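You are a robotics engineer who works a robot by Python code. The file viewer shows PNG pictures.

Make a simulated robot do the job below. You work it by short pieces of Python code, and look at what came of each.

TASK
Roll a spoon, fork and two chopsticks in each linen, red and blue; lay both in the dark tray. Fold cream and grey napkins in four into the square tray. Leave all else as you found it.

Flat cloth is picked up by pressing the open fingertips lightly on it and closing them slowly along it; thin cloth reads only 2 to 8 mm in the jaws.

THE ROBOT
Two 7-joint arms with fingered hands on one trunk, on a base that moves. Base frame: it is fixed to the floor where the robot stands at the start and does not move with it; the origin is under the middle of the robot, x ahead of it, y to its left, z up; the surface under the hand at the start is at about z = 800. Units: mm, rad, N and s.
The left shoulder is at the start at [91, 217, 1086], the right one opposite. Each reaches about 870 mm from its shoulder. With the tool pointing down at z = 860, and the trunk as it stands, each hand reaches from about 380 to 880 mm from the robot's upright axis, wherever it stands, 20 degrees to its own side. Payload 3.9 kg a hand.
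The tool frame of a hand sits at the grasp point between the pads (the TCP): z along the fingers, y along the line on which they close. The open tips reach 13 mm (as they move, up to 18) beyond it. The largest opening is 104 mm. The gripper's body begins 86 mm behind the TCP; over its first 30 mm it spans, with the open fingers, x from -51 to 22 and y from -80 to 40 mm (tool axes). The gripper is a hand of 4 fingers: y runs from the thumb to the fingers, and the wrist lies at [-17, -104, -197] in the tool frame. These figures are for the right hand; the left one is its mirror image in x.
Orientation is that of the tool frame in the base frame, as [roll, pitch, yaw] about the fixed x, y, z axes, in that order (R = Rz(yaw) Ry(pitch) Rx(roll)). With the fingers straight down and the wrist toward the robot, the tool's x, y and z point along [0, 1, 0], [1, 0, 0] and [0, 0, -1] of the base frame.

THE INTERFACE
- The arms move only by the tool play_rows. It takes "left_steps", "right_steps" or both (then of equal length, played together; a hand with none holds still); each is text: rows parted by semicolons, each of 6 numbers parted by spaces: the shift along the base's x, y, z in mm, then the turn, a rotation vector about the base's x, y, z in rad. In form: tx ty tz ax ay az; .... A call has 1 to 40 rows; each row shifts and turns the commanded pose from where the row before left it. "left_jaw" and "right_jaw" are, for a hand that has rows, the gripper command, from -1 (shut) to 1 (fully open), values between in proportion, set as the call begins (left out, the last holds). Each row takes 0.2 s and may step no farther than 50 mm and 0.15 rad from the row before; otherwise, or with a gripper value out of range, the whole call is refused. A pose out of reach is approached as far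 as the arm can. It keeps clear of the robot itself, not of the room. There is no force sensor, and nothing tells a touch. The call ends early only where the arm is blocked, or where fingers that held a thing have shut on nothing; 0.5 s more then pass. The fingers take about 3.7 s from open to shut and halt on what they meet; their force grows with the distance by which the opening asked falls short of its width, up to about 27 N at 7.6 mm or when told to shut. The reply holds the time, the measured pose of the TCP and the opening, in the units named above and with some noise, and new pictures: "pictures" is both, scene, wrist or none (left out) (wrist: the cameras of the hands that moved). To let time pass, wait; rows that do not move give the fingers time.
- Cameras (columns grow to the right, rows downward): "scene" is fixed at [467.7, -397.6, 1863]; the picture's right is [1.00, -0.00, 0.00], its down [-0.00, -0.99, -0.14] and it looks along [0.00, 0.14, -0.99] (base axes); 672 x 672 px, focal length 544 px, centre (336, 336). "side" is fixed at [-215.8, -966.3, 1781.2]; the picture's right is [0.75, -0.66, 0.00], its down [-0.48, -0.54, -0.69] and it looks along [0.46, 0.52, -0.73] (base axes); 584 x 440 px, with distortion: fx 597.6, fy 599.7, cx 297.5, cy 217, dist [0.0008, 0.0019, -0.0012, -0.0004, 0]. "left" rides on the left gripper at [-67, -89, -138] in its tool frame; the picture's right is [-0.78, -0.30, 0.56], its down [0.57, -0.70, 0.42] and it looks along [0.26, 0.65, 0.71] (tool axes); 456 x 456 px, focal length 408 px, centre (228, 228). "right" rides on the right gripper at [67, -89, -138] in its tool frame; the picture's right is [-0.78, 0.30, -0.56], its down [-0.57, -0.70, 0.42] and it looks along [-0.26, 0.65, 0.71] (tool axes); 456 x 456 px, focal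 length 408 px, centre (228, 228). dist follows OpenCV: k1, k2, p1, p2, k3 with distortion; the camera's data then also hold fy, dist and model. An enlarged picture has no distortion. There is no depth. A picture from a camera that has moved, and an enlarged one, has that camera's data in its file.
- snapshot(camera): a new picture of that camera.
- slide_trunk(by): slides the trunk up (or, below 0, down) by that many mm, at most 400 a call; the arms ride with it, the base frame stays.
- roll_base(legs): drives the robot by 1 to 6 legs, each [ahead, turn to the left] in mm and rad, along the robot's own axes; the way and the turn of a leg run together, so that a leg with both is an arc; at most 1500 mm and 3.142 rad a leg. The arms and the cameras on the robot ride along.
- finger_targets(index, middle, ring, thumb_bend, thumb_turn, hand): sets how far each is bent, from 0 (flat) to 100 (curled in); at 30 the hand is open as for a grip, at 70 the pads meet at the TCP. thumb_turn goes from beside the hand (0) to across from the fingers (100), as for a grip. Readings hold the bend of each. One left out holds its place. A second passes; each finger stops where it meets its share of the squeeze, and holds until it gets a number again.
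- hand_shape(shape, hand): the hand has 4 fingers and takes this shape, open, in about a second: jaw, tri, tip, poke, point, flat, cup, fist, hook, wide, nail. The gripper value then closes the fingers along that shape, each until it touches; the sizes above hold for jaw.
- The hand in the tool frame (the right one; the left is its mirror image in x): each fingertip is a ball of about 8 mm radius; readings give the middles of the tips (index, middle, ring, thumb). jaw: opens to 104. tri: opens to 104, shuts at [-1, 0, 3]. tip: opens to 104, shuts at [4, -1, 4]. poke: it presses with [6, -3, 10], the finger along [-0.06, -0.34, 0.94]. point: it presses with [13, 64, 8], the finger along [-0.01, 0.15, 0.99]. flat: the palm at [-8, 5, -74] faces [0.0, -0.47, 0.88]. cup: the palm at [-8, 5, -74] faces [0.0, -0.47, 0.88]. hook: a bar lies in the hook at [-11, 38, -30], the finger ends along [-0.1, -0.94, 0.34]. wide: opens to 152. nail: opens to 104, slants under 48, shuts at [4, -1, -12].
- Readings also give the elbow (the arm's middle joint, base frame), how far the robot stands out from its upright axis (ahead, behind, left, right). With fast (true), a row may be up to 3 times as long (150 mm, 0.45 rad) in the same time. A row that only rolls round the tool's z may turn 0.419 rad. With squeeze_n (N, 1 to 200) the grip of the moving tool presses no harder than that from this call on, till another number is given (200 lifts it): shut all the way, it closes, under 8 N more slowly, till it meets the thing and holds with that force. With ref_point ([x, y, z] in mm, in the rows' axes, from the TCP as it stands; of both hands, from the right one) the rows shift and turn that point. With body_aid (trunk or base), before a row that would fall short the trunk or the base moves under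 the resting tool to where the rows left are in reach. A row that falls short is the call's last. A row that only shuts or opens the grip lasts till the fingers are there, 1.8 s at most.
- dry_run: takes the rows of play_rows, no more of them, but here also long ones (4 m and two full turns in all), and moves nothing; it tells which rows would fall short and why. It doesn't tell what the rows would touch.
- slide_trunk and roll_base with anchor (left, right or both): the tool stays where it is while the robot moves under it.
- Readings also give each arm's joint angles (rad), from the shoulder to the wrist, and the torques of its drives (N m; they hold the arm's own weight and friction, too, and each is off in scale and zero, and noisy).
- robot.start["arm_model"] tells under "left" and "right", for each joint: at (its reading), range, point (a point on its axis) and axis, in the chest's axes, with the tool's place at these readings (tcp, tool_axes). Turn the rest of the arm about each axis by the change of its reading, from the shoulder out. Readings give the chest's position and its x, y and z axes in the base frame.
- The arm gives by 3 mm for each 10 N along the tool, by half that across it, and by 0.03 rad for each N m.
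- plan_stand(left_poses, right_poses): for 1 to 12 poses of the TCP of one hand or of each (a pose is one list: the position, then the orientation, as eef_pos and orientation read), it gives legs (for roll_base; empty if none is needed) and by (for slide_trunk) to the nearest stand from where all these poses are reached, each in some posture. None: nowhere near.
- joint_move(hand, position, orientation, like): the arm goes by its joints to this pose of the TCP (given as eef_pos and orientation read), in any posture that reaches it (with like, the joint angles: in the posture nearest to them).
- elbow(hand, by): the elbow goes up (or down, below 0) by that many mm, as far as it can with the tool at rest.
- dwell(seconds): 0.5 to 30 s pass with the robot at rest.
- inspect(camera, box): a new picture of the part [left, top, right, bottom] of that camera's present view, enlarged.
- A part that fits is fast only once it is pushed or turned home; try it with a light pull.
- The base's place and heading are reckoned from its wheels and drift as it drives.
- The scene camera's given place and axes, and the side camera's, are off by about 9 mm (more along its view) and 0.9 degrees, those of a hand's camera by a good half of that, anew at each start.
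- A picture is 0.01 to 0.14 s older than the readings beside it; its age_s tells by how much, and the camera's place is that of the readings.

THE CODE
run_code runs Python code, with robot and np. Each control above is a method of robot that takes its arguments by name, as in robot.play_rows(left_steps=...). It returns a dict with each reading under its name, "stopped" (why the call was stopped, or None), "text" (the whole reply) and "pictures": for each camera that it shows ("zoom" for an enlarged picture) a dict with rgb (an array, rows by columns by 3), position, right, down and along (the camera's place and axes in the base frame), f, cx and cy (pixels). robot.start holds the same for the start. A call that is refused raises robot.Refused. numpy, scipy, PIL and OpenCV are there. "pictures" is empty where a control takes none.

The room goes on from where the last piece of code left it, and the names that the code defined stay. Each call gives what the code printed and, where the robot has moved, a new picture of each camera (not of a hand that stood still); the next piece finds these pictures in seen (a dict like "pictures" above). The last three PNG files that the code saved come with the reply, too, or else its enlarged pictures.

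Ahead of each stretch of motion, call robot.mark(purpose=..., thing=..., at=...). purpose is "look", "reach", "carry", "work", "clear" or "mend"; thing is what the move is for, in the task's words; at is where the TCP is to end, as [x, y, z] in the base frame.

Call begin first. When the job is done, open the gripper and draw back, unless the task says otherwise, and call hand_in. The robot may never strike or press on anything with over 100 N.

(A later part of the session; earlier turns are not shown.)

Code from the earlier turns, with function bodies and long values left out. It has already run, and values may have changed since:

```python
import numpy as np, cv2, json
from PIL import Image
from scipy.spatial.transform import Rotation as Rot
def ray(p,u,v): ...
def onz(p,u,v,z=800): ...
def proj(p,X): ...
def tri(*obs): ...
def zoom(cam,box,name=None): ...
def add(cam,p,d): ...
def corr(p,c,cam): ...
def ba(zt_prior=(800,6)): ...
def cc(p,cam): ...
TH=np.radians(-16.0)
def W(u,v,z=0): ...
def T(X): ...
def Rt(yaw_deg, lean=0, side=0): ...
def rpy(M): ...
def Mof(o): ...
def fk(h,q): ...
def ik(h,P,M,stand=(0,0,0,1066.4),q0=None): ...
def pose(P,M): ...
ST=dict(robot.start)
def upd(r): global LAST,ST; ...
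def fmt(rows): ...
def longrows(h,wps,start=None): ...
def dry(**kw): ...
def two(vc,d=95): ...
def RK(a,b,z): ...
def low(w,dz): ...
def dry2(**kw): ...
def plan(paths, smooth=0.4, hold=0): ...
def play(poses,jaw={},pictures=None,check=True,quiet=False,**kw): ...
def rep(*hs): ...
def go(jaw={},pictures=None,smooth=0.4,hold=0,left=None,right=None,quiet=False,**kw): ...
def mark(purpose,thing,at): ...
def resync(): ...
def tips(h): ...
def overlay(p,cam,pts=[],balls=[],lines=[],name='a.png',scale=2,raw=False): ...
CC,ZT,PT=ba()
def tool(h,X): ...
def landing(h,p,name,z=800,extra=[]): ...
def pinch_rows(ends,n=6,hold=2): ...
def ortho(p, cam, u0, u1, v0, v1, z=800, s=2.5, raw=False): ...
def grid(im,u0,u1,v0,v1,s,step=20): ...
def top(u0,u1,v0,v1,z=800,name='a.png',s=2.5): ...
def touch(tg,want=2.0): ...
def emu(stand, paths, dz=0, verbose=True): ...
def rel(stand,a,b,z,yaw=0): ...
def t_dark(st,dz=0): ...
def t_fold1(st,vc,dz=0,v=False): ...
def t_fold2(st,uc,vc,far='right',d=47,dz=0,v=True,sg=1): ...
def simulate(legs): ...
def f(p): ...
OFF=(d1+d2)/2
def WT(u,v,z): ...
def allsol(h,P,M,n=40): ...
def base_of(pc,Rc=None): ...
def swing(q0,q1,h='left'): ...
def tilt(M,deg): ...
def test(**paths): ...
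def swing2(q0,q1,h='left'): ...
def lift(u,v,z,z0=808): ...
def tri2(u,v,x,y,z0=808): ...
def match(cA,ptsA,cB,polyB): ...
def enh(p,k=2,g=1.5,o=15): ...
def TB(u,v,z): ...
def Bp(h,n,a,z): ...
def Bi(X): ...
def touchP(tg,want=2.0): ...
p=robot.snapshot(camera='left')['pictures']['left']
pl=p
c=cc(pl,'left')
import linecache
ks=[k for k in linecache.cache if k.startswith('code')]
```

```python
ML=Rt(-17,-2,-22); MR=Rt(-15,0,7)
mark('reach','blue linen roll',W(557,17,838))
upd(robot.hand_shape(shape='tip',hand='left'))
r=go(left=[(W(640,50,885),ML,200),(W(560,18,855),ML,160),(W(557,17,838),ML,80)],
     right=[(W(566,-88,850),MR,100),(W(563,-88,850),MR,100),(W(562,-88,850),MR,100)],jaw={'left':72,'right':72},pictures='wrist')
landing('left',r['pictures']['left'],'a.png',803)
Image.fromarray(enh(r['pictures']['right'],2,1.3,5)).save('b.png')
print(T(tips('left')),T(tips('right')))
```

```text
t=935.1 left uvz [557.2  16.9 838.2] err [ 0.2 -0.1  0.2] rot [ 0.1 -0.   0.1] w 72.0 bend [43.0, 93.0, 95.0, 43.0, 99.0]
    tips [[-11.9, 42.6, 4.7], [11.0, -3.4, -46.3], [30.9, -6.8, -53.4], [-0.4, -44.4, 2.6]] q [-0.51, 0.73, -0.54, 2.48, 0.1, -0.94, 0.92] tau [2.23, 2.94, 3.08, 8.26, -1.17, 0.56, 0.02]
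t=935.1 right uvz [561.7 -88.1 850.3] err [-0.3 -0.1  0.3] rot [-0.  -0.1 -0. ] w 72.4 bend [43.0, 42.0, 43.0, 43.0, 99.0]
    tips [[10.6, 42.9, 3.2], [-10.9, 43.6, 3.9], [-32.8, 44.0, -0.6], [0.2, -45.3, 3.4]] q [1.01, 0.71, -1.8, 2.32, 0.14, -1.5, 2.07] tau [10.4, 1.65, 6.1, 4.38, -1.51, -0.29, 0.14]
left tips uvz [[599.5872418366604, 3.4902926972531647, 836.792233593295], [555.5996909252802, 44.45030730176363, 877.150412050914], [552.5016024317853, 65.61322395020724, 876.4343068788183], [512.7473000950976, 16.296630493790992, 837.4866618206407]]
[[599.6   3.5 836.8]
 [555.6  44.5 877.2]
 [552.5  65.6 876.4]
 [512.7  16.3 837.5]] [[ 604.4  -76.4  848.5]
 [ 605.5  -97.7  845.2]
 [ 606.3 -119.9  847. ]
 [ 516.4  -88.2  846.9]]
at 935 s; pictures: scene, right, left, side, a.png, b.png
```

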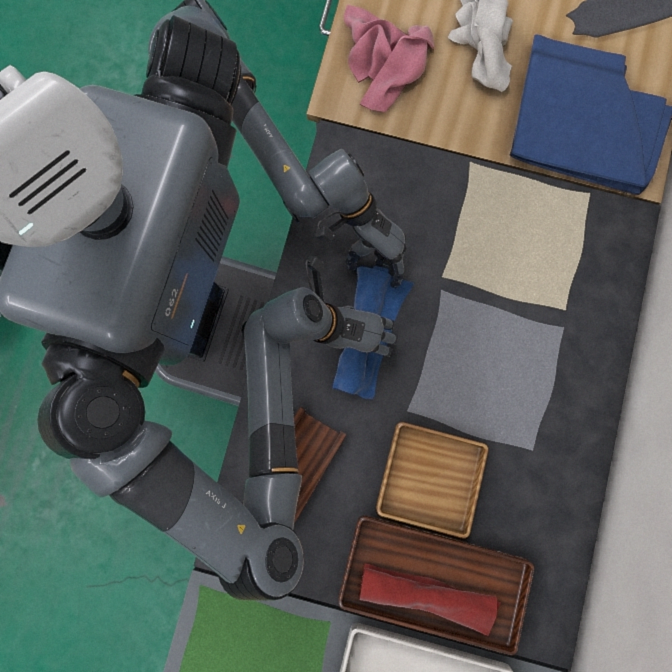

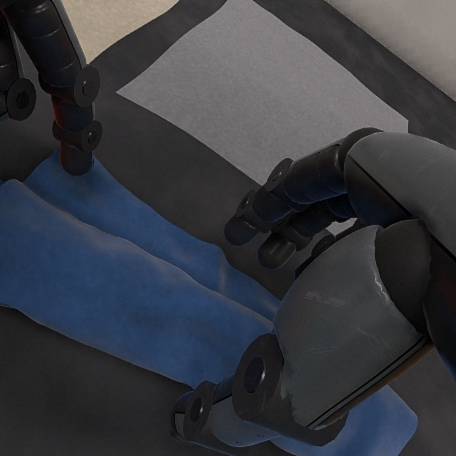

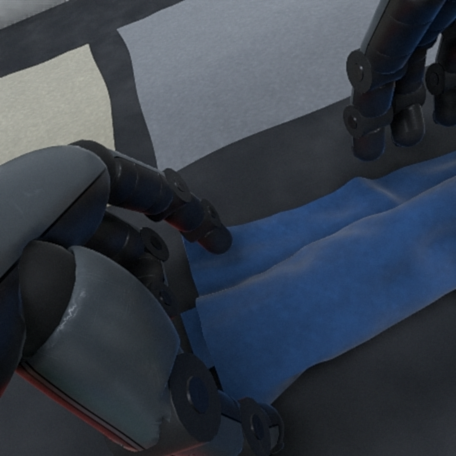

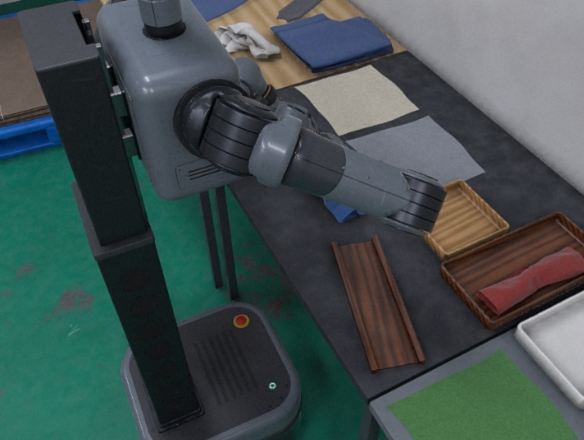

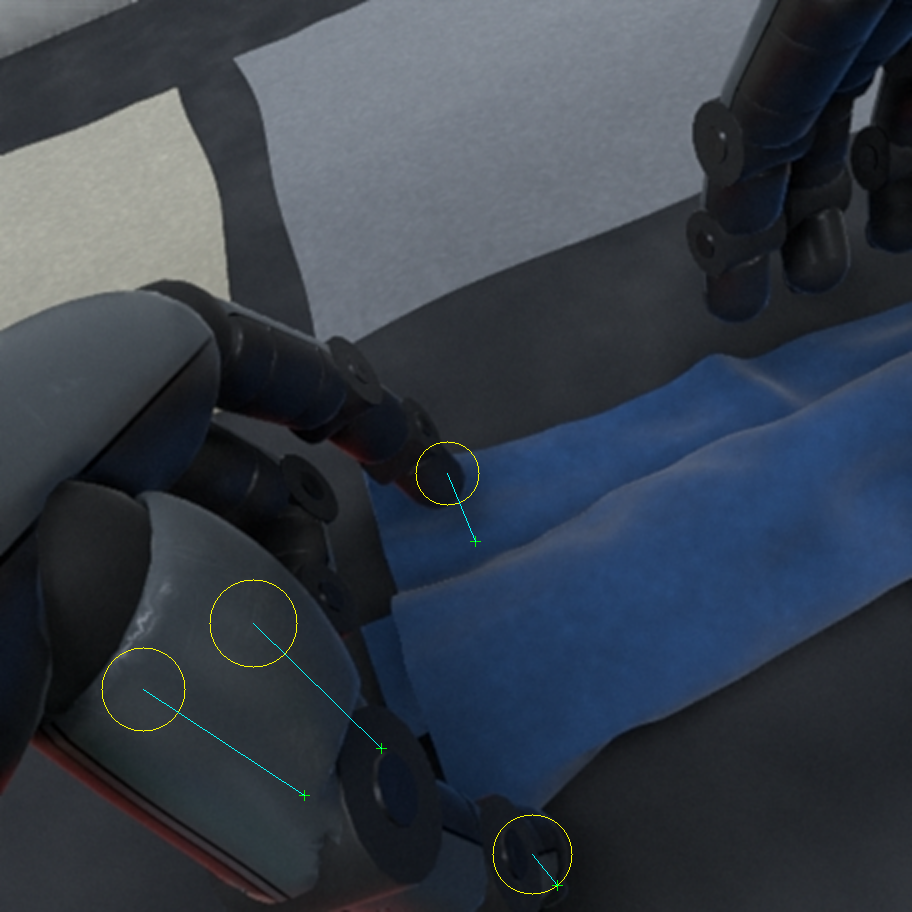

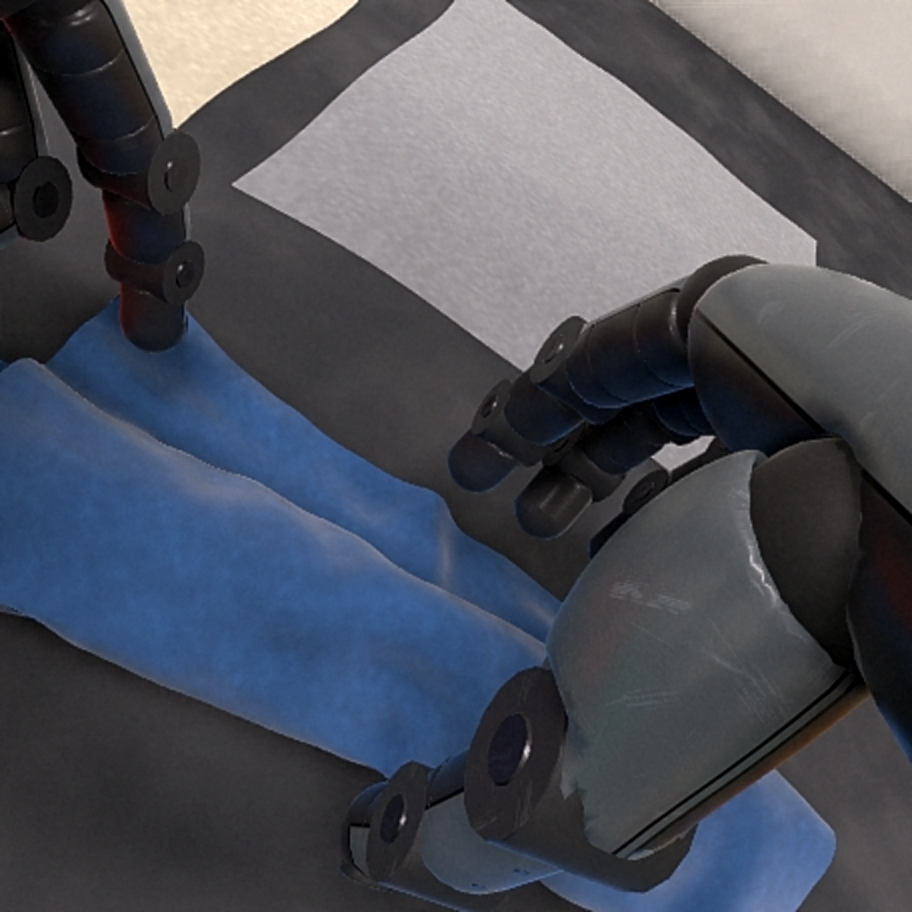

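```python
mark('reach','blue linen roll',W(557,18.5,810))
touch({'left':(557,18.5,810,ML)},want=1.5)
r=play(pinch_rows({'left':W(0,0,0)},n=1,hold=6),jaw={'left':0},squeeze_n=4.5,pictures='wrist',check=False)
Image.fromarray(enh(r['pictures']['left'],2,1.4,5)).save('a.png')
p=robot.snapshot(camera='right')['pictures']['right']; Image.fromarray(enh(p,2,1.4,5)).save('b.png')
im,_,_=top(490,670,-230,70,808,'c.png',3)
```

```text
give {'left': 2.9} {'left': 810.0}
t=941.3 left uvz [555.6  18.1 813.2] err [-1.4 -0.4  3.2] rot [-0.1  0.4 -0. ] w 12.8 bend [73.0, 99.0, 100.0, 60.0, 99.0]
    tips [[-5.6, -5.5, 1.1], [10.8, -2.1, -55.6], [30.1, -5.9, -62.6], [-2.3, -31.3, 2.7]] q [-0.52, 0.71, -0.55, 2.4, 0.09, -0.88, 0.91] tau [0.74, 1.92, 2.94, 5.03, -1.29, 0.26, -0.17]
at 941 s; pictures: scene, left, side, a.png, b.png, c.png
```

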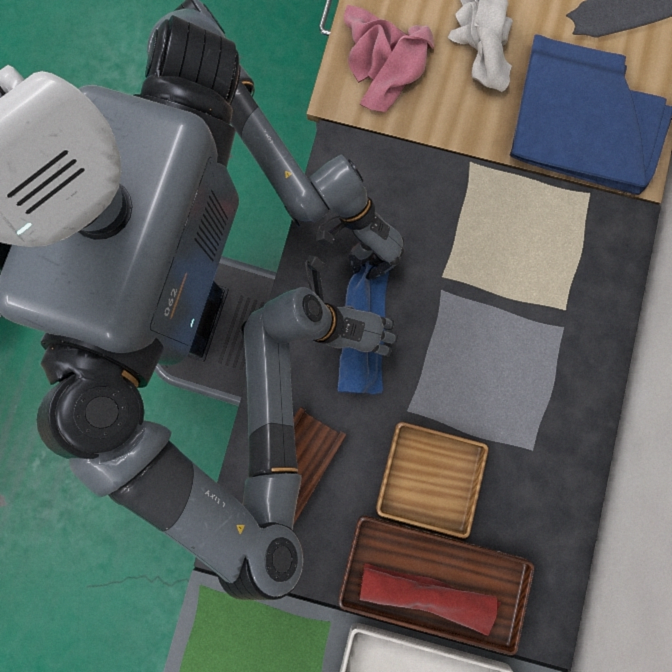

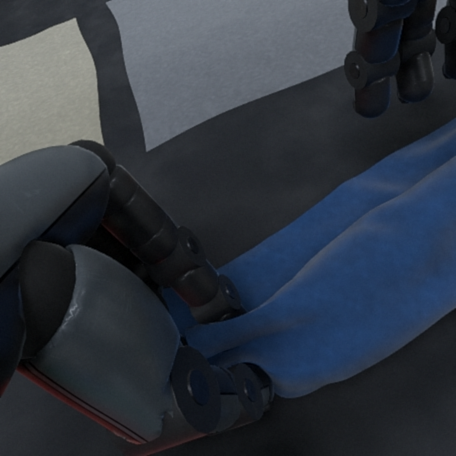

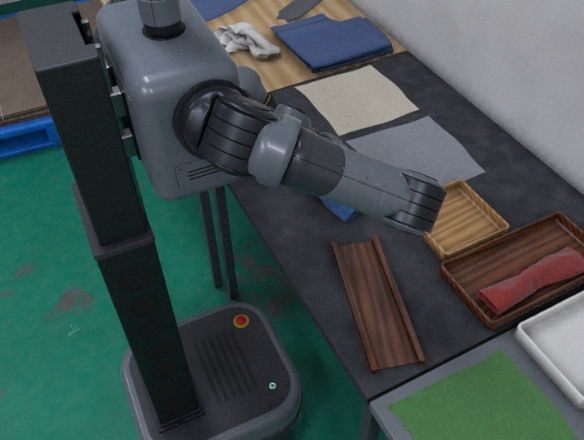

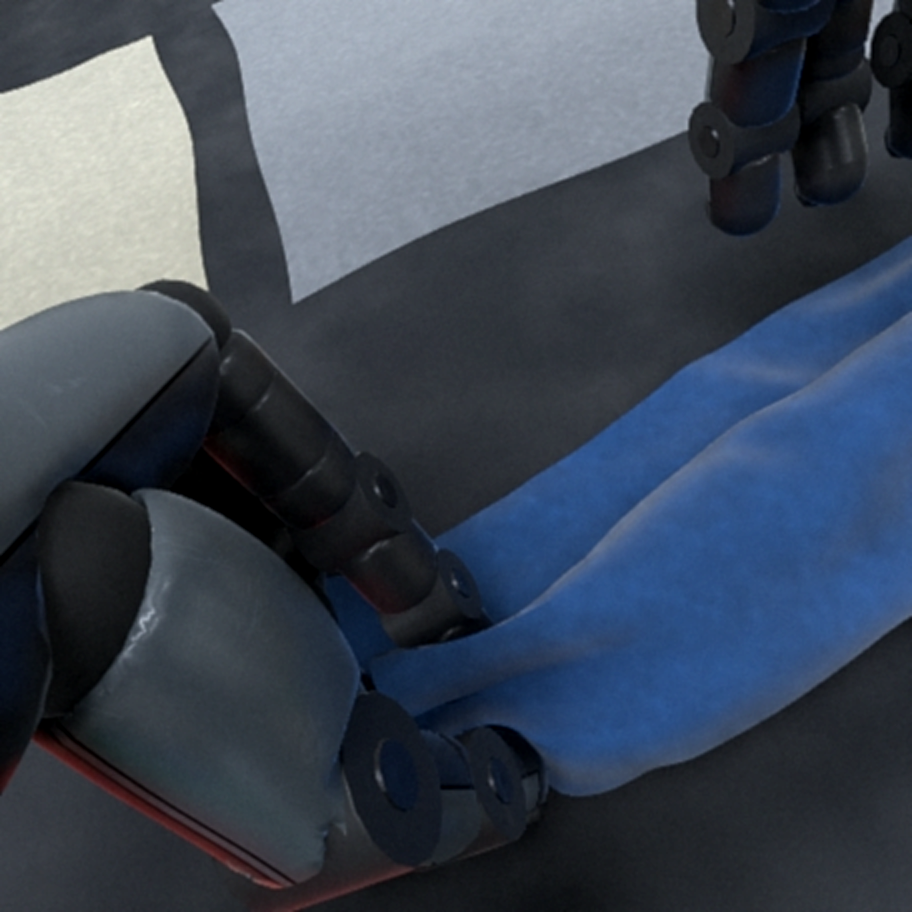

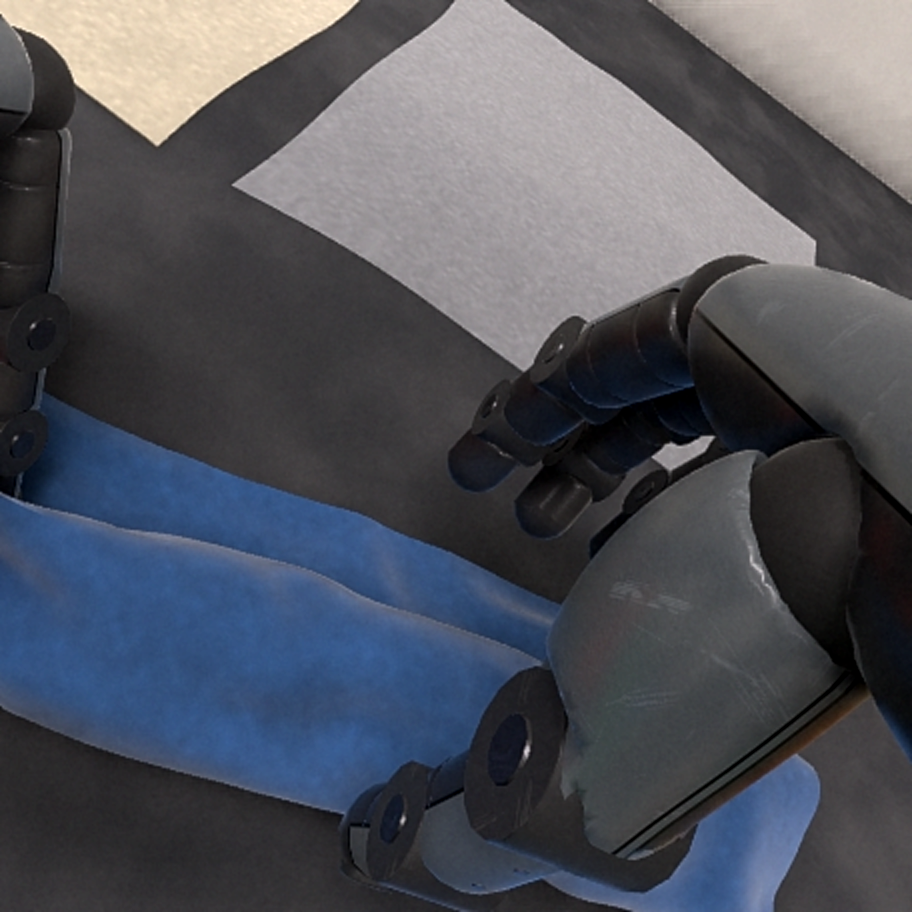

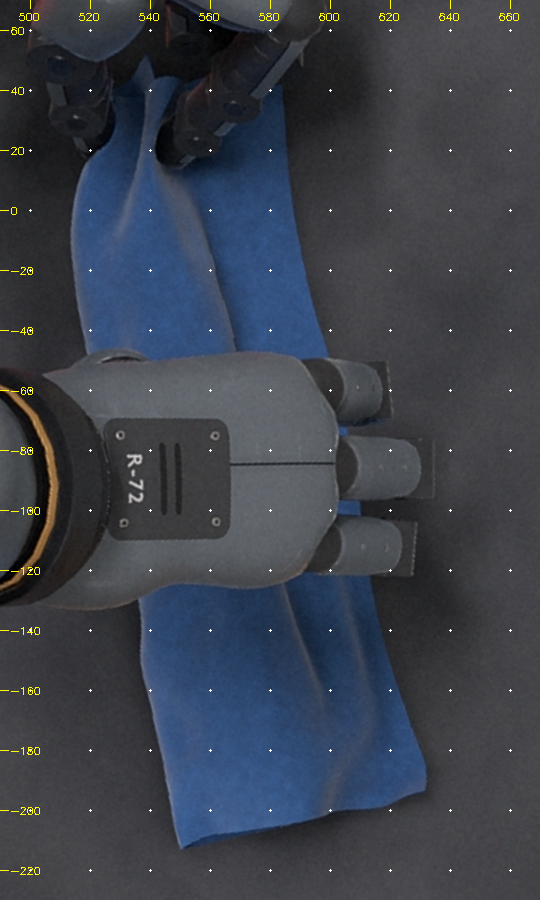

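```python
mark('carry','blue linen roll',W(562,16,836))
r=go(left=[(W(557,18.5,818),ML,15),(W(562,16.5,836),ML,30)],pictures='wrist',hold=1)
Image.fromarray(enh(r['pictures']['left'],2,1.4,5)).save('a.png')
p=robot.snapshot(camera='right')['pictures']['right']; Image.fromarray(enh(p,2,1.4,5)).save('b.png')
im,_,_=top(490,670,-230,70,820,'c.png',3)
```

```text
t=943.6 left uvz [561.6  17.2 836. ] err [-0.4  0.7  0. ] rot [ 0.1 -0.   0.1] w 6.4 bend [72.0, 93.0, 95.0, 61.0, 100.0]
    tips [[-6.8, -0.3, 2.1], [11.7, -2.9, -45.9], [29.7, -7.7, -53.4], [0.1, -18.9, 1.3]] q [-0.5, 0.72, -0.53, 2.46, 0.1, -0.95, 0.92] tau [1.88, 2.5, 3.28, 8.18, -1.2, 0.71, -0.05]
at 944 s; pictures: scene, left, side, a.png, b.png, c.png
```

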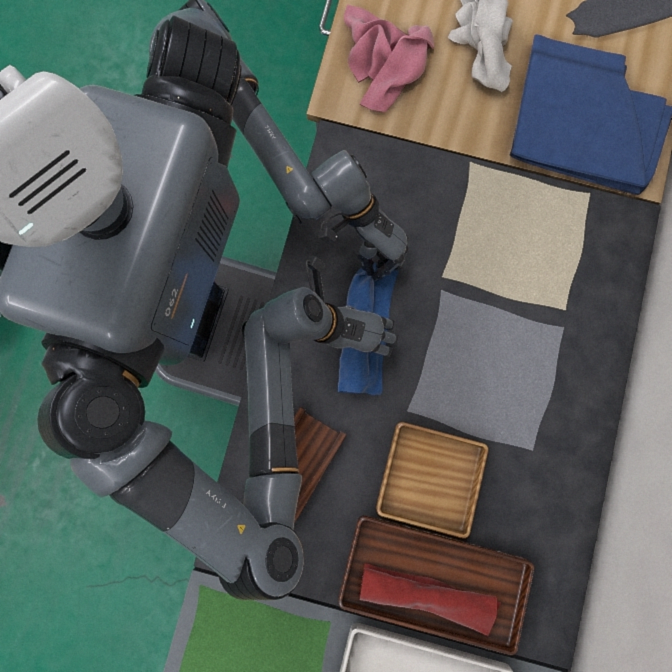

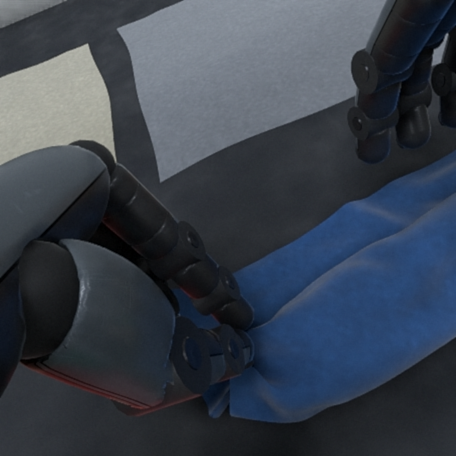

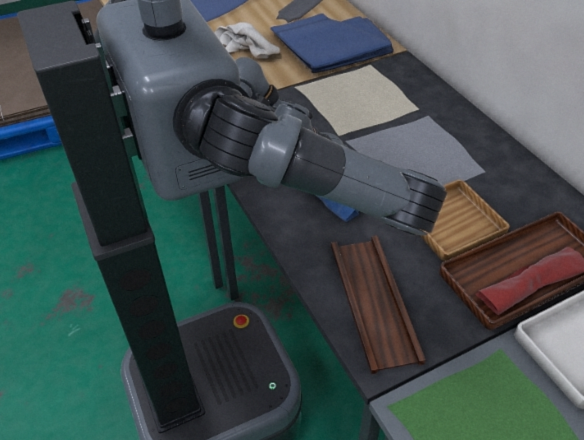

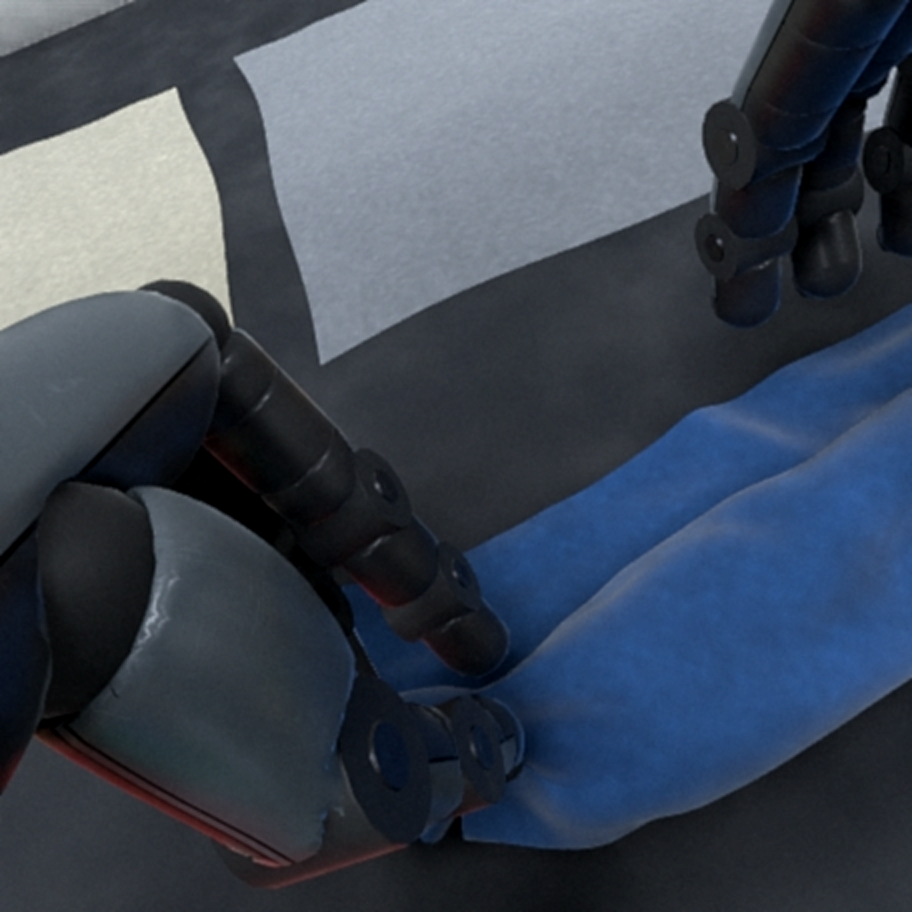

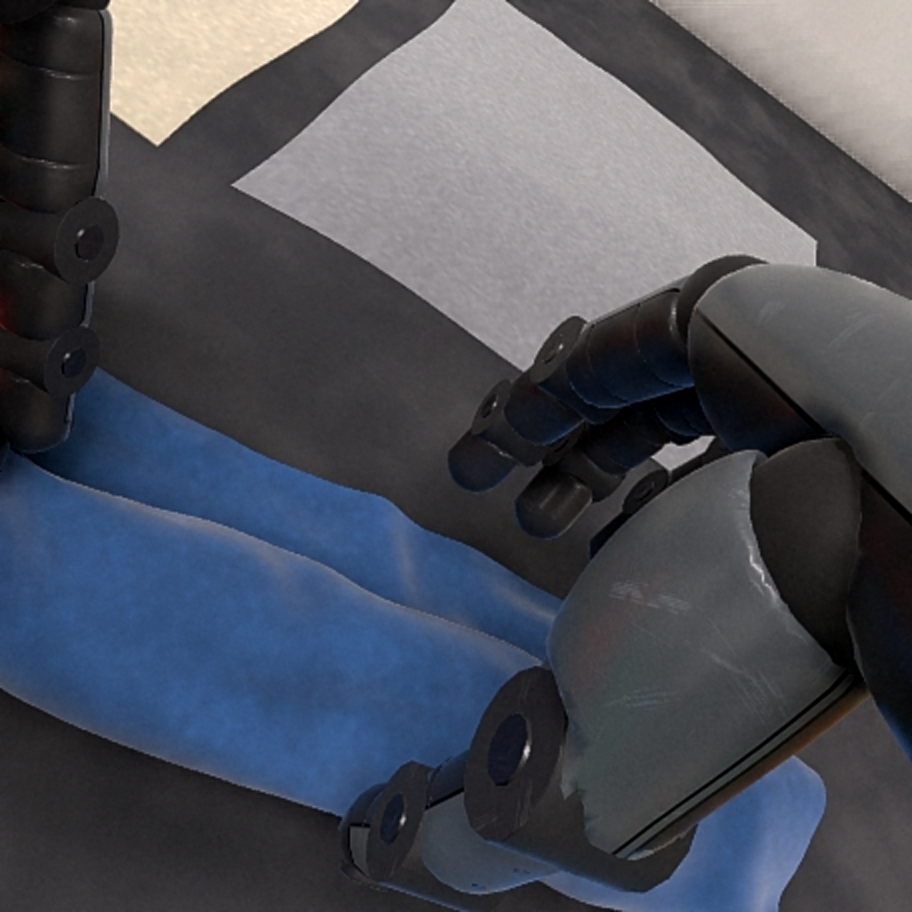

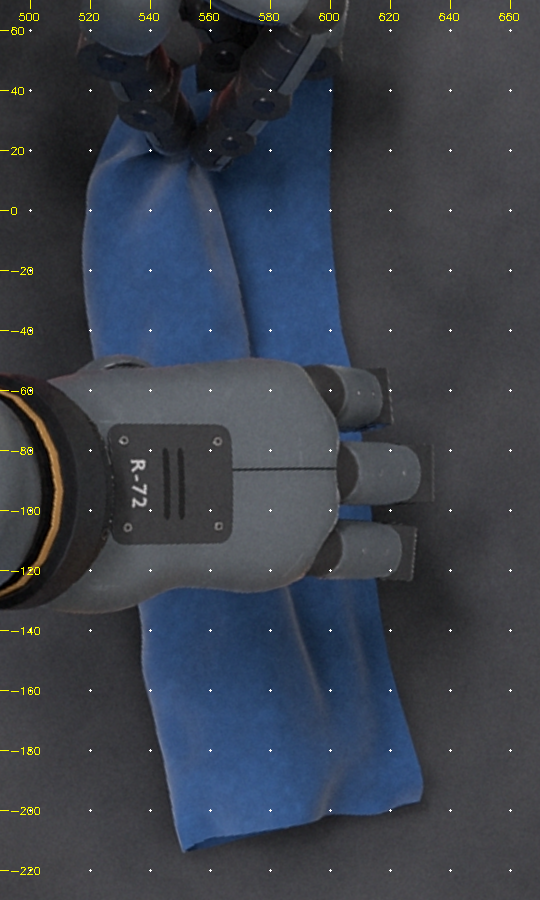

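```python
pL=robot.snapshot(camera='left')['pictures']['left']; pR=robot.snapshot(camera='right')['pictures']['right']
z=zoom('left',[170,330,300,456]); Image.fromarray(enh(z,2,2.0,5)).save('a.png')
im,_,_=top(505,615,-60,70,822,'c.png',7)
cL=cc(pL,'left'); cR=cc(pR,'right')
# features: tail bump apex; top-layer bump
print('tail bump',[ (T(x[0]).round(1),x[1]) for x in [tri((cL,700/2,408/2),(cR,383/2,497/2))]])
print('ridge bump',[ (T(x[0]).round(1),x[1]) for x in [tri((cL,740/2,492/2),(cR,320/2,562/2))]])
print('tail edge')
match(cL,[(470/2,553/2),(520/2,522/2),(580/2,492/2),(640/2,452/2)],cR,np.array([(100,368),(150,398),(220,440),(300,478),(383,497),(450,540)])/2)
print('near edge')
match(cL,[(580/2,848/2),(640/2,830/2),(700/2,805/2),(780/2,765/2),(850/2,720/2),(905/2,683/2)],cR,np.array([(0,690),(60,722),(130,752),(220,780),(340,815)])/2)
print('ridge')
match(cL,[(520/2,668/2),(580/2,612/2),(640/2,556/2),(700/2,520/2),(800/2,465/2),(900/2,395/2)],cR,np.array([(10,452),(60,478),(130,502),(220,525),(320,562),(400,602),(480,632),(545,662)])/2)
```

```text
tail bump [(array([605.7, -66.1, 812.6]), [1.2, 1.2])]
ridge bump [(array([572.8, -58.3, 821.4]), [1.4, 1.4])]
tail edge
(235.0, 276.5) [610.2   6.3 785.8] [0.0, 0.0] [ 73. 198.]
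(260.0, 261.0) [649.4 -15.3 727.9] [0.0, 0.0] [113. 222.]
(290.0, 246.0) [638.5 -37.8 747.9] [0.0, 0.0] [141. 235.]
(320.0, 226.0) [627.5 -57.  773.1] [0.1, 0.1] [169. 243.]
near edge
(290.0, 424.0) [564.1  12.6 604. ] [2.7, 2.7] [  0. 345.]
(320.0, 415.0) [530.6  -6.9 749. ] [0.2, 0.2] [  0. 345.]
(350.0, 402.5) [528.3 -23.5 758.6] [0.0, 0.0] [ 27. 359.]
(390.0, 382.5) [527.7 -45.4 766.9] [0.0, 0.0] [ 67. 377.]
(425.0, 360.0) [529.  -64.5 775.1] [0.0, 0.0] [105. 389.]
(452.5, 341.5) [531.1 -80.3 778.2] [0.0, 0.0] [136. 398.]
ridge
(260.0, 334.0) [556.2   5.6 821. ] [0.0, 0.0] [ 21. 234.]
(290.0, 306.0) [573.7 -14.2 797.1] [0.1, 0.1] [ 73. 253.]
(320.0, 278.0) [588.4 -37.9 783.5] [0.1, 0.1] [120. 266.]
(350.0, 260.0) [585.9 -55.  794.1] [0.0, 0.0] [150. 277.]
(400.0, 232.5) [588.4 -86.4 795.5] [0.1, 0.1] [200. 301.]
(450.0, 197.5) [ 608.2 -135.6  774.4] [0.0, 0.0] [260. 325.]
at 944 s; pictures: a.png, c.png
```

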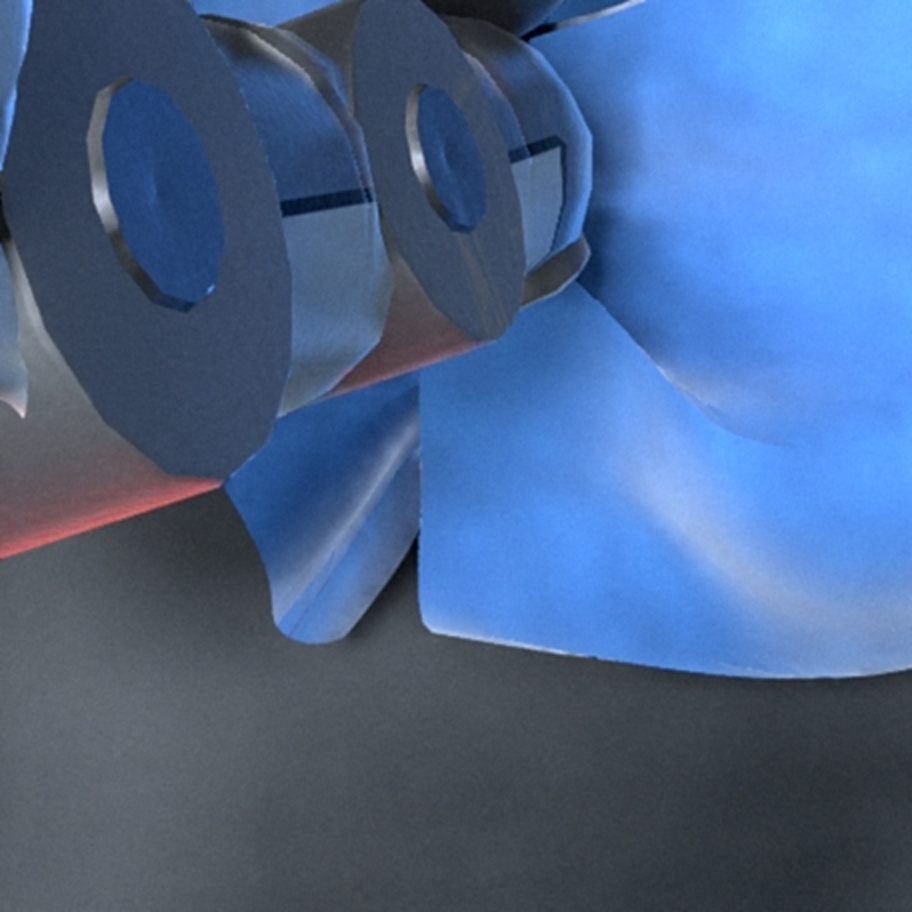

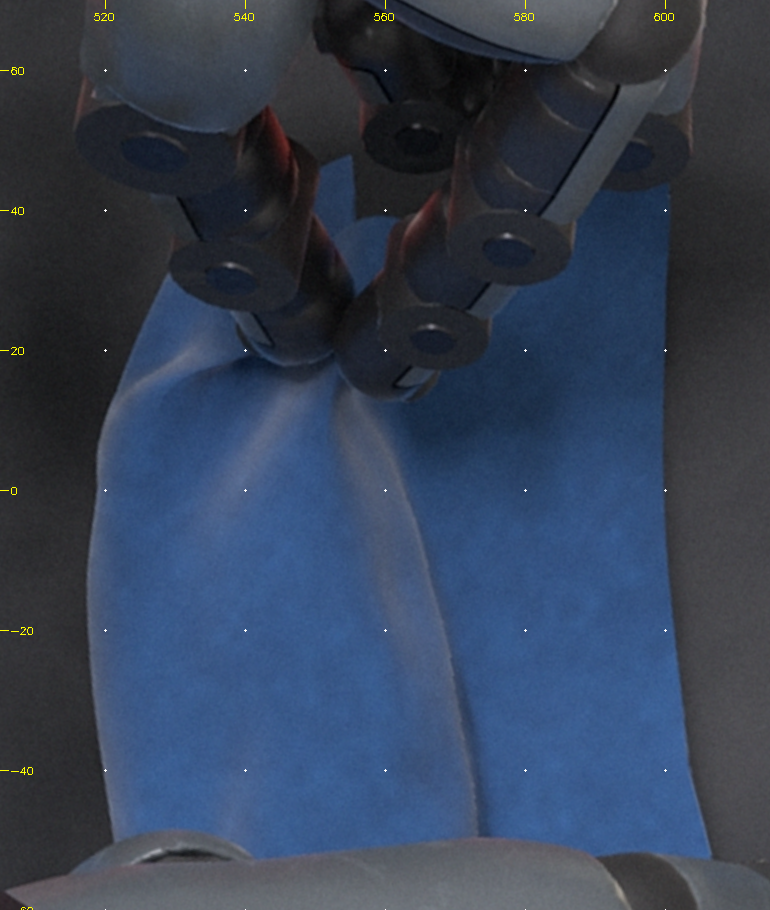

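```python
mark('carry','blue linen roll',W(567,11,870))
r=go(left=[(W(567,11,870),ML,30)],pictures='wrist',hold=1)
pL=r['pictures']['left']; Image.fromarray(enh(pL,2,1.4,5)).save('a.png')
pR=robot.snapshot(camera='right')['pictures']['right']; Image.fromarray(enh(pR,2,1.4,5)).save('b.png')
im,_,_=top(490,670,-230,70,830,'c.png',3)
```

```text
t=944.7 left uvz [562.1  16.8 835.3] err [ -4.9   5.8 -34.7] rot [0.1 0.1 0.2] w 0.0 bend [70.0, 93.0, 95.0, 70.0, 100.0]
    tips [[-6.9, 4.3, 4.3], [11.7, -2.9, -45.9], [29.7, -7.7, -53.4], [0.2, -6.5, 2.7]] q [-0.45, 0.84, -0.58, 2.46, 0.08, -0.91, 1.06] tau [3.0, 3.32, 3.85, 8.32, -1.22, 0.5, 0.03]
STOPPED stopped in row 1 (left hand): the held thing left the tool; the commanded pose is now the measured one
clock: 944.7
left_eef_pos: [545.0, -138.8, 835.3]
left_orientation: [-3.102, 0.382, 1.292]
left_grip_width: 0.0
left_shape: tip
left_bend: [70.0, 93.0, 95.0, 70.0, 100.0]
left_fingertips: [[-6.9, 4.3, 4.3], [11.7, -2.9, -45.9], [29.7, -7.7, -53.4], [0.2, -6.5, 2.7]]
left_joint angles: [-0.449, 0.843, -0.581, 2.461, 0.082, -0.913, 1.056]
left_joint torques: [3.0, 3.32, 3.85, 8.32, -1.22, 0.5, 0.03]
left_elbow: [265.1, 250.0, 1027.8]
right_eef_pos: [516.7, -239.0, 849.9]
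right_orientation: [3.141, -0.122, 1.309]
right_grip_width: 72.4
right_shape: jaw
right_bend: [43.0, 42.0, 43.0, 43.0, 99.0]
right_fingertips: [[10.6, 42.9, 3.2], [-10.9, 43.6, 3.9], [-32.8, 44.0, -0.6], [0.2, -45.3, 3.4]]
right_joint angles: [1.014, 0.716, -1.794, 2.323, 0.14, -1.499, 2.068]
right_joint torques: [10.9, 2.2, 6.62, 4.49, -1.31, -0.36, 0.04]
right_elbow: [365.0, -592.0, 1106.8]
left joints allow a turn about the tool's z of: [0.873, -0.524]
trunk travel left (down, up): [-669.0, 271.0]
robot x, y, heading: [167.1, -159.8, -0.304]
stands out: [430.0, 240.0, 500.0, 420.0]
chest position: [166.2, -161.4, 1216.3]
chest axes: [[0.9547, -0.2974, -0.0006], [0.2974, 0.9547, -0.0007], [0.0008, 0.0005, 1.0]]
stopped in row 1 (left hand): the held thing left the tool; the commanded pose is now the measured one
Traceback (most recent call last):
  File "code239", line 2, in <module>
    r=go(left=[(W(567,11,870),ML,30)],pictures='wrist',hold=1)
  File "code11", line 42, in go
    return play(plan(paths,smooth,hold),jaw,pictures,quiet=quiet,**kw)
  File "code11", line 33, in play
    if r['stopped']: print('STOPPED',r['stopped']); print(r['text']); raise RuntimeError('stopped')
                                                                      ^^^^^^^^^^^^^^^^^^^^^^^^^^^^^
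RuntimeError: stopped
at 945 s; pictures: scene, side
```

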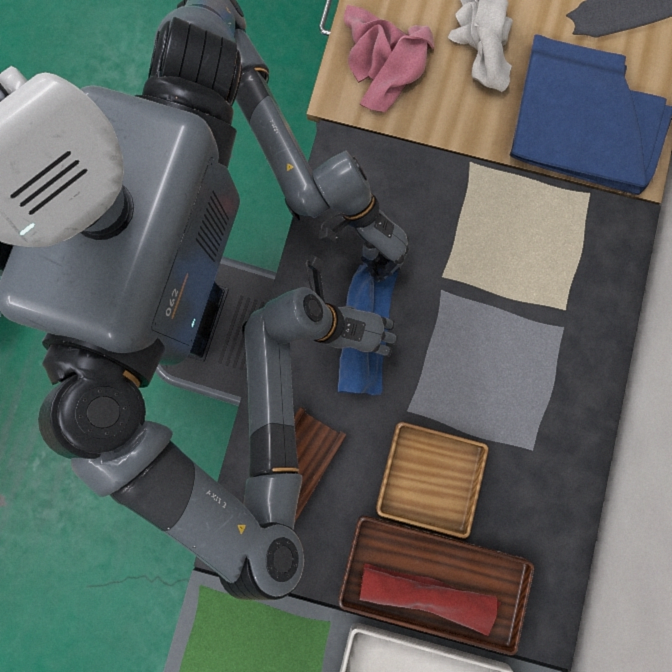

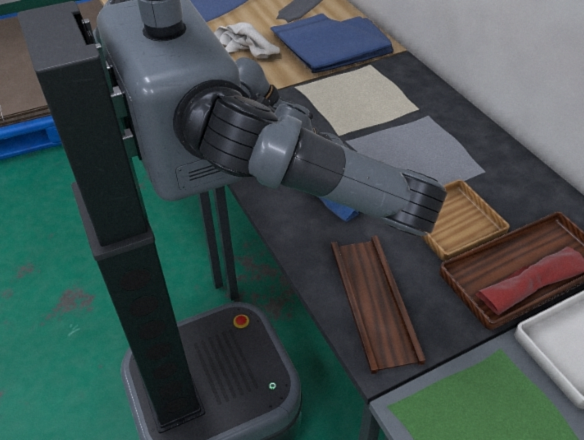

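```python
resync()
pL=robot.snapshot(camera='left')['pictures']['left']; Image.fromarray(enh(pL,2,1.4,5)).save('a.png')
pR=robot.snapshot(camera='right')['pictures']['right']; Image.fromarray(enh(pR,2,1.4,5)).save('b.png')
im,_,_=top(505,615,-60,70,822,'c.png',7)
```

```text
at 948 s; pictures: a.png, b.png, c.png
```

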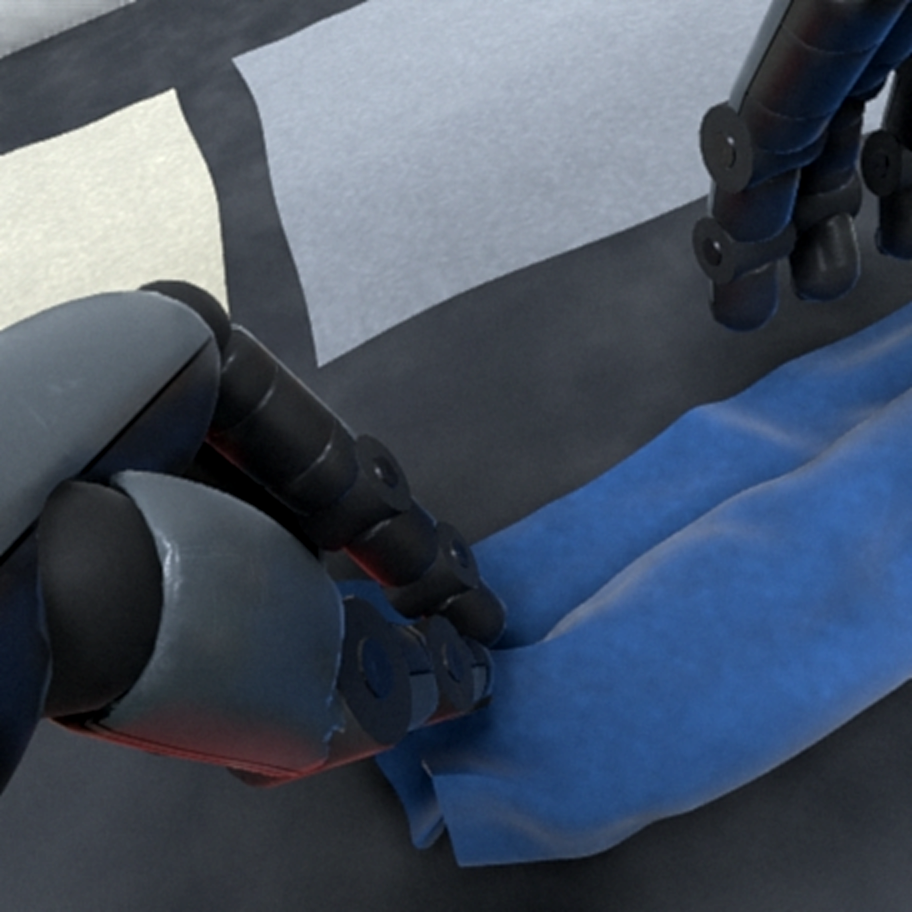

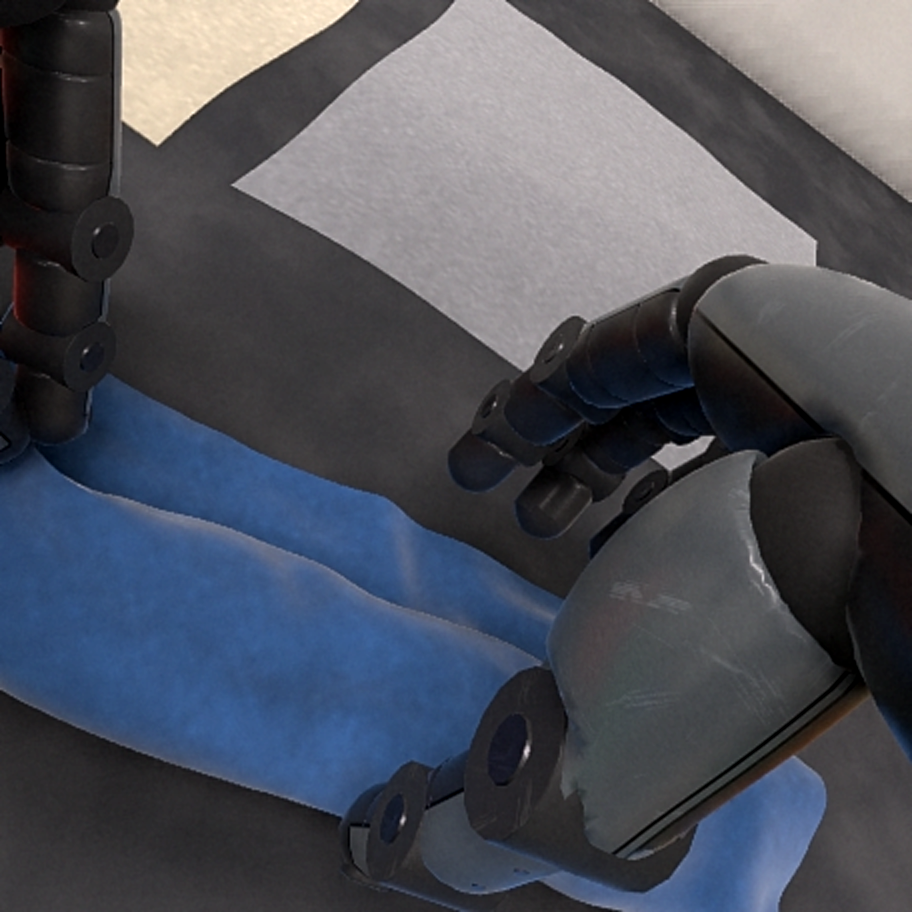

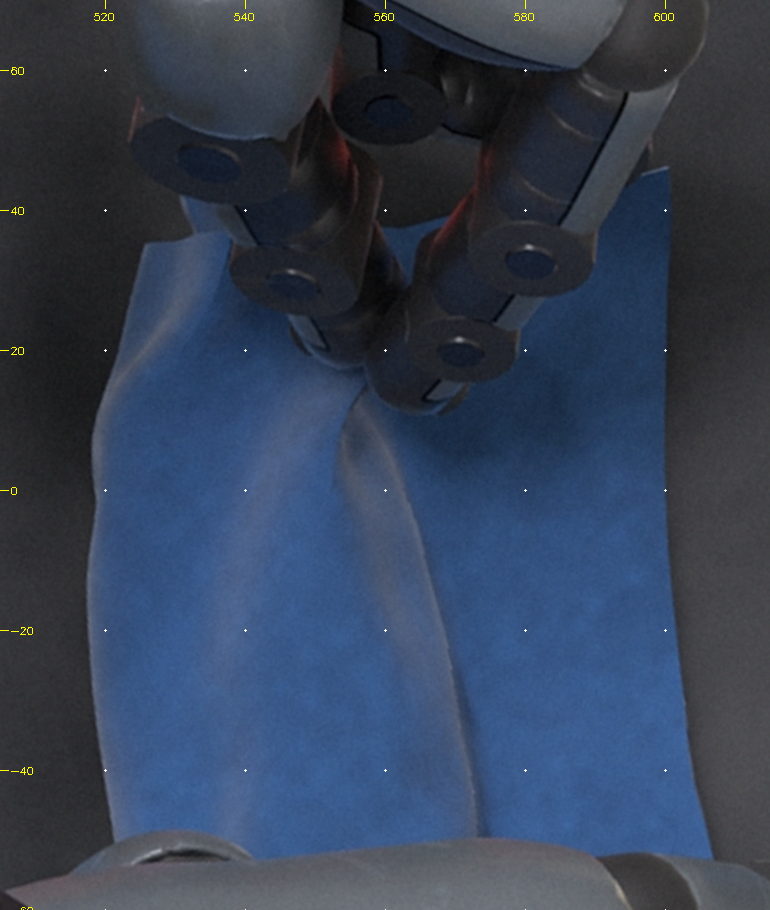

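```python
bx,by,bh=ST['robot x, y, heading']; B=np.array([bx,by,0]); print(T(B),np.degrees(bh-TH))
Mp=Rt(-9,-0.4)
dry2(left=[(W(552,20,840),Mp),(W(552,20,811),Mp),(W(556,16,900),Mp)],right=[(W(578,-205,850),Mp),(W(578,-205,811),Mp),(W(578,-200,900),Mp)])
for th in (-25,-35,-45,-55):
    Rz=Rot.from_rotvec([0,0,np.radians(th)]).as_matrix()
    f=lambda P:B+Rz@(P-B)
    st=(*T(B)[:2],np.degrees(bh-TH)+th)
    L0,R0=f(W(556,16,900)),f(W(578,-200,900))
    print(th,T(L0).round(),T(R0).round())
    for yaw in (-105,-90):
        Mf=Rt(yaw,8)
        def mid(s,h):
            c0=(L0+R0)/2; c1=W(812,-440,890); a0=np.arctan2(*(L0-R0)[1::-1]); a1=TH+np.radians(1)
            a=a0+(a1-a0)*s; d=108*np.array([np.cos(a),np.sin(a),0]); c=c0+(c1-c0)*s
            return (c+d if h=='left' else c-d, Rt((-9+th)*(1-s)+yaw*s,8*s))
        emu(st,{'left':[mid(s,'left') for s in (0,.25,.5,.75,1)]+[(W(920,-465,825),Mf)],'right':[mid(s,'right') for s in (0,.25,.5,.75,1)]+[(W(704,-468,825),Mf)]})
```

```text
[ 204.7 -107.6    0. ] -1.4179169719770255
left hand would fall short: row 3 (row 3: the arm would meet the robot's body; short by 15.0 mm and 0.0 rad; the last pose is in reach with the trunk moved by -50.0 mm; with body_aid the robot looks for a place from which the rows are in reach)
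-25 [ 575. -144.  900.] [ 504. -349.  900.]
(np.float64(204.67367885084957), np.float64(-107.55061685392282), np.float64(-26.417916971977025)) 0 left hand would fall short: row 1, 5, 6 (row 1: the arm would meet the robot's body; short by 35.0 mm and 0.227 rad; no clear posture reaches the last pose from here; it does with the base 100.0 mm ahead and 0.0 to the left and the trunk moved by -150.0; with 
(np.float64(204.67367885084957), np.float64(-107.55061685392282), np.float64(-26.417916971977025)) 0 left hand would fall short: row 1, 5, 6 (row 1: the arm would meet the robot's body; short by 35.0 mm and 0.227 rad; the last pose is in reach with the trunk moved by -200.0 mm; with body_aid the robot looks for a place from which the rows are in reach)
-35 [ 563. -208.  900.] [ 457. -397.  900.]
(np.float64(204.67367885084957), np.float64(-107.55061685392282), np.float64(-36.41791697197703)) 0 left hand would fall short: row 1, 6 (row 1: the arm would meet the robot's body; short by 35.0 mm and 0.227 rad; the last pose is in reach with the trunk moved by -150.0 mm; with body_aid the robot looks for a place from which the rows are in reach)
(np.float64(204.67367885084957), np.float64(-107.55061685392282), np.float64(-36.41791697197703)) 0 left hand would fall short: row 1, 6 (row 1: the arm would meet the robot's body; short by 35.0 mm and 0.227 rad; the last pose is in reach with the trunk moved by -50.0 mm; with body_aid the robot looks for a place from which the rows are in reach)
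-45 [ 540. -269.  900.] [ 403. -437.  900.]
(np.float64(204.67367885084957), np.float64(-107.55061685392282), np.float64(-46.41791697197703)) 0 left hand would fall short: row 1 (row 1: the arm would meet the robot's body; short by 35.0 mm and 0.227 rad; another posture of the arm reaches the last pose; with body_aid the robot looks for a place from which the rows are in reach)
(np.float64(204.67367885084957), np.float64(-107.55061685392282), np.float64(-46.41791697197703)) 0 left hand would fall short: row 1 (row 1: the arm would meet the robot's body; short by 35.0 mm and 0.227 rad; another posture of the arm reaches the last pose; with body_aid the robot looks for a place from which the rows are in reach)
-55 [ 507. -324.  900.] [ 343. -466.  900.]
(np.float64(204.67367885084957), np.float64(-107.55061685392282), np.float64(-56.41791697197703)) 0 left hand would fall short: row 1, 2 (row 1: the arm would meet the robot's body; short by 35.0 mm and 0.227 rad; another posture of the arm reaches the last pose; with body_aid the robot looks for a place from which the rows are in reach) | right hand would f
(np.float64(204.67367885084957), np.float64(-107.55061685392282), np.float64(-56.41791697197703)) 0 left hand would fall short: row 1 (row 1: the arm would meet the robot's body; short by 35.0 mm and 0.227 rad; another posture of the arm reaches the last pose; with body_aid the robot looks for a place from which the rows are in reach) | right hand would fall
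at 952 s; pictures: scene, side
```

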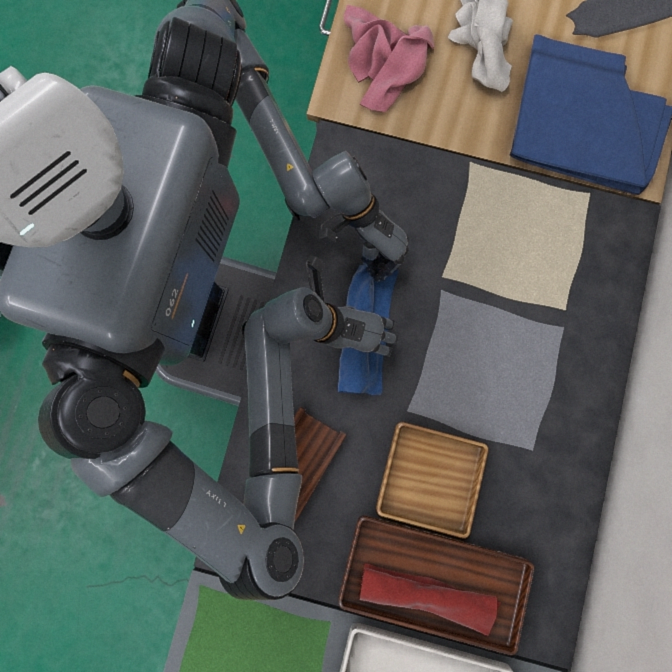

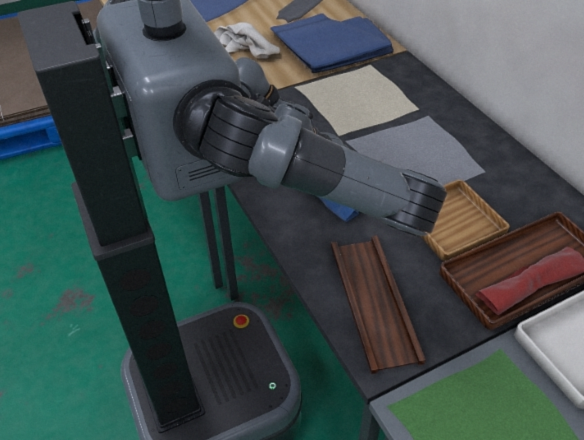

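```python
ps=robot.snapshot(camera='side')['pictures']['side']
c=cc(ps,'side') if 'side' in CC else ps
o,d=ray(c,170,199)
for z in (850,900,950,1000): X=o+d*(z-o[2])/d[2]; print(z,(T(X)-T(B))[:2].round())
z1=zoom('side',[312,185,372,235]); Image.fromarray(enh(z1,2,1.5,5)).save('a.png')
im,_,_=top(525,645,-230,-110,812,'c.png',7)
Mp=Rt(-9,-0.4)
dry2(left=[(W(552,20,840),Mp),(W(552,20,811),Mp),(W(556,17,835),Mp),(W(575,17,860),Mp),(W(620,17,890),Mp),(W(650,17,905),Mp)],right=[(W(578,-205,850),Mp),(W(578,-205,811),Mp),(W(580,-200,835),Mp),(W(600,-200,860),Mp),(W(640,-200,890),Mp),(W(660,-200,905),Mp)])
```

```text
850 [12. 93.]
900 [ 4. 40.]
950 [ -5. -12.]
1000 [-13. -64.]
every row is in reach
at 956 s; pictures: scene, side, a.png, c.png
```

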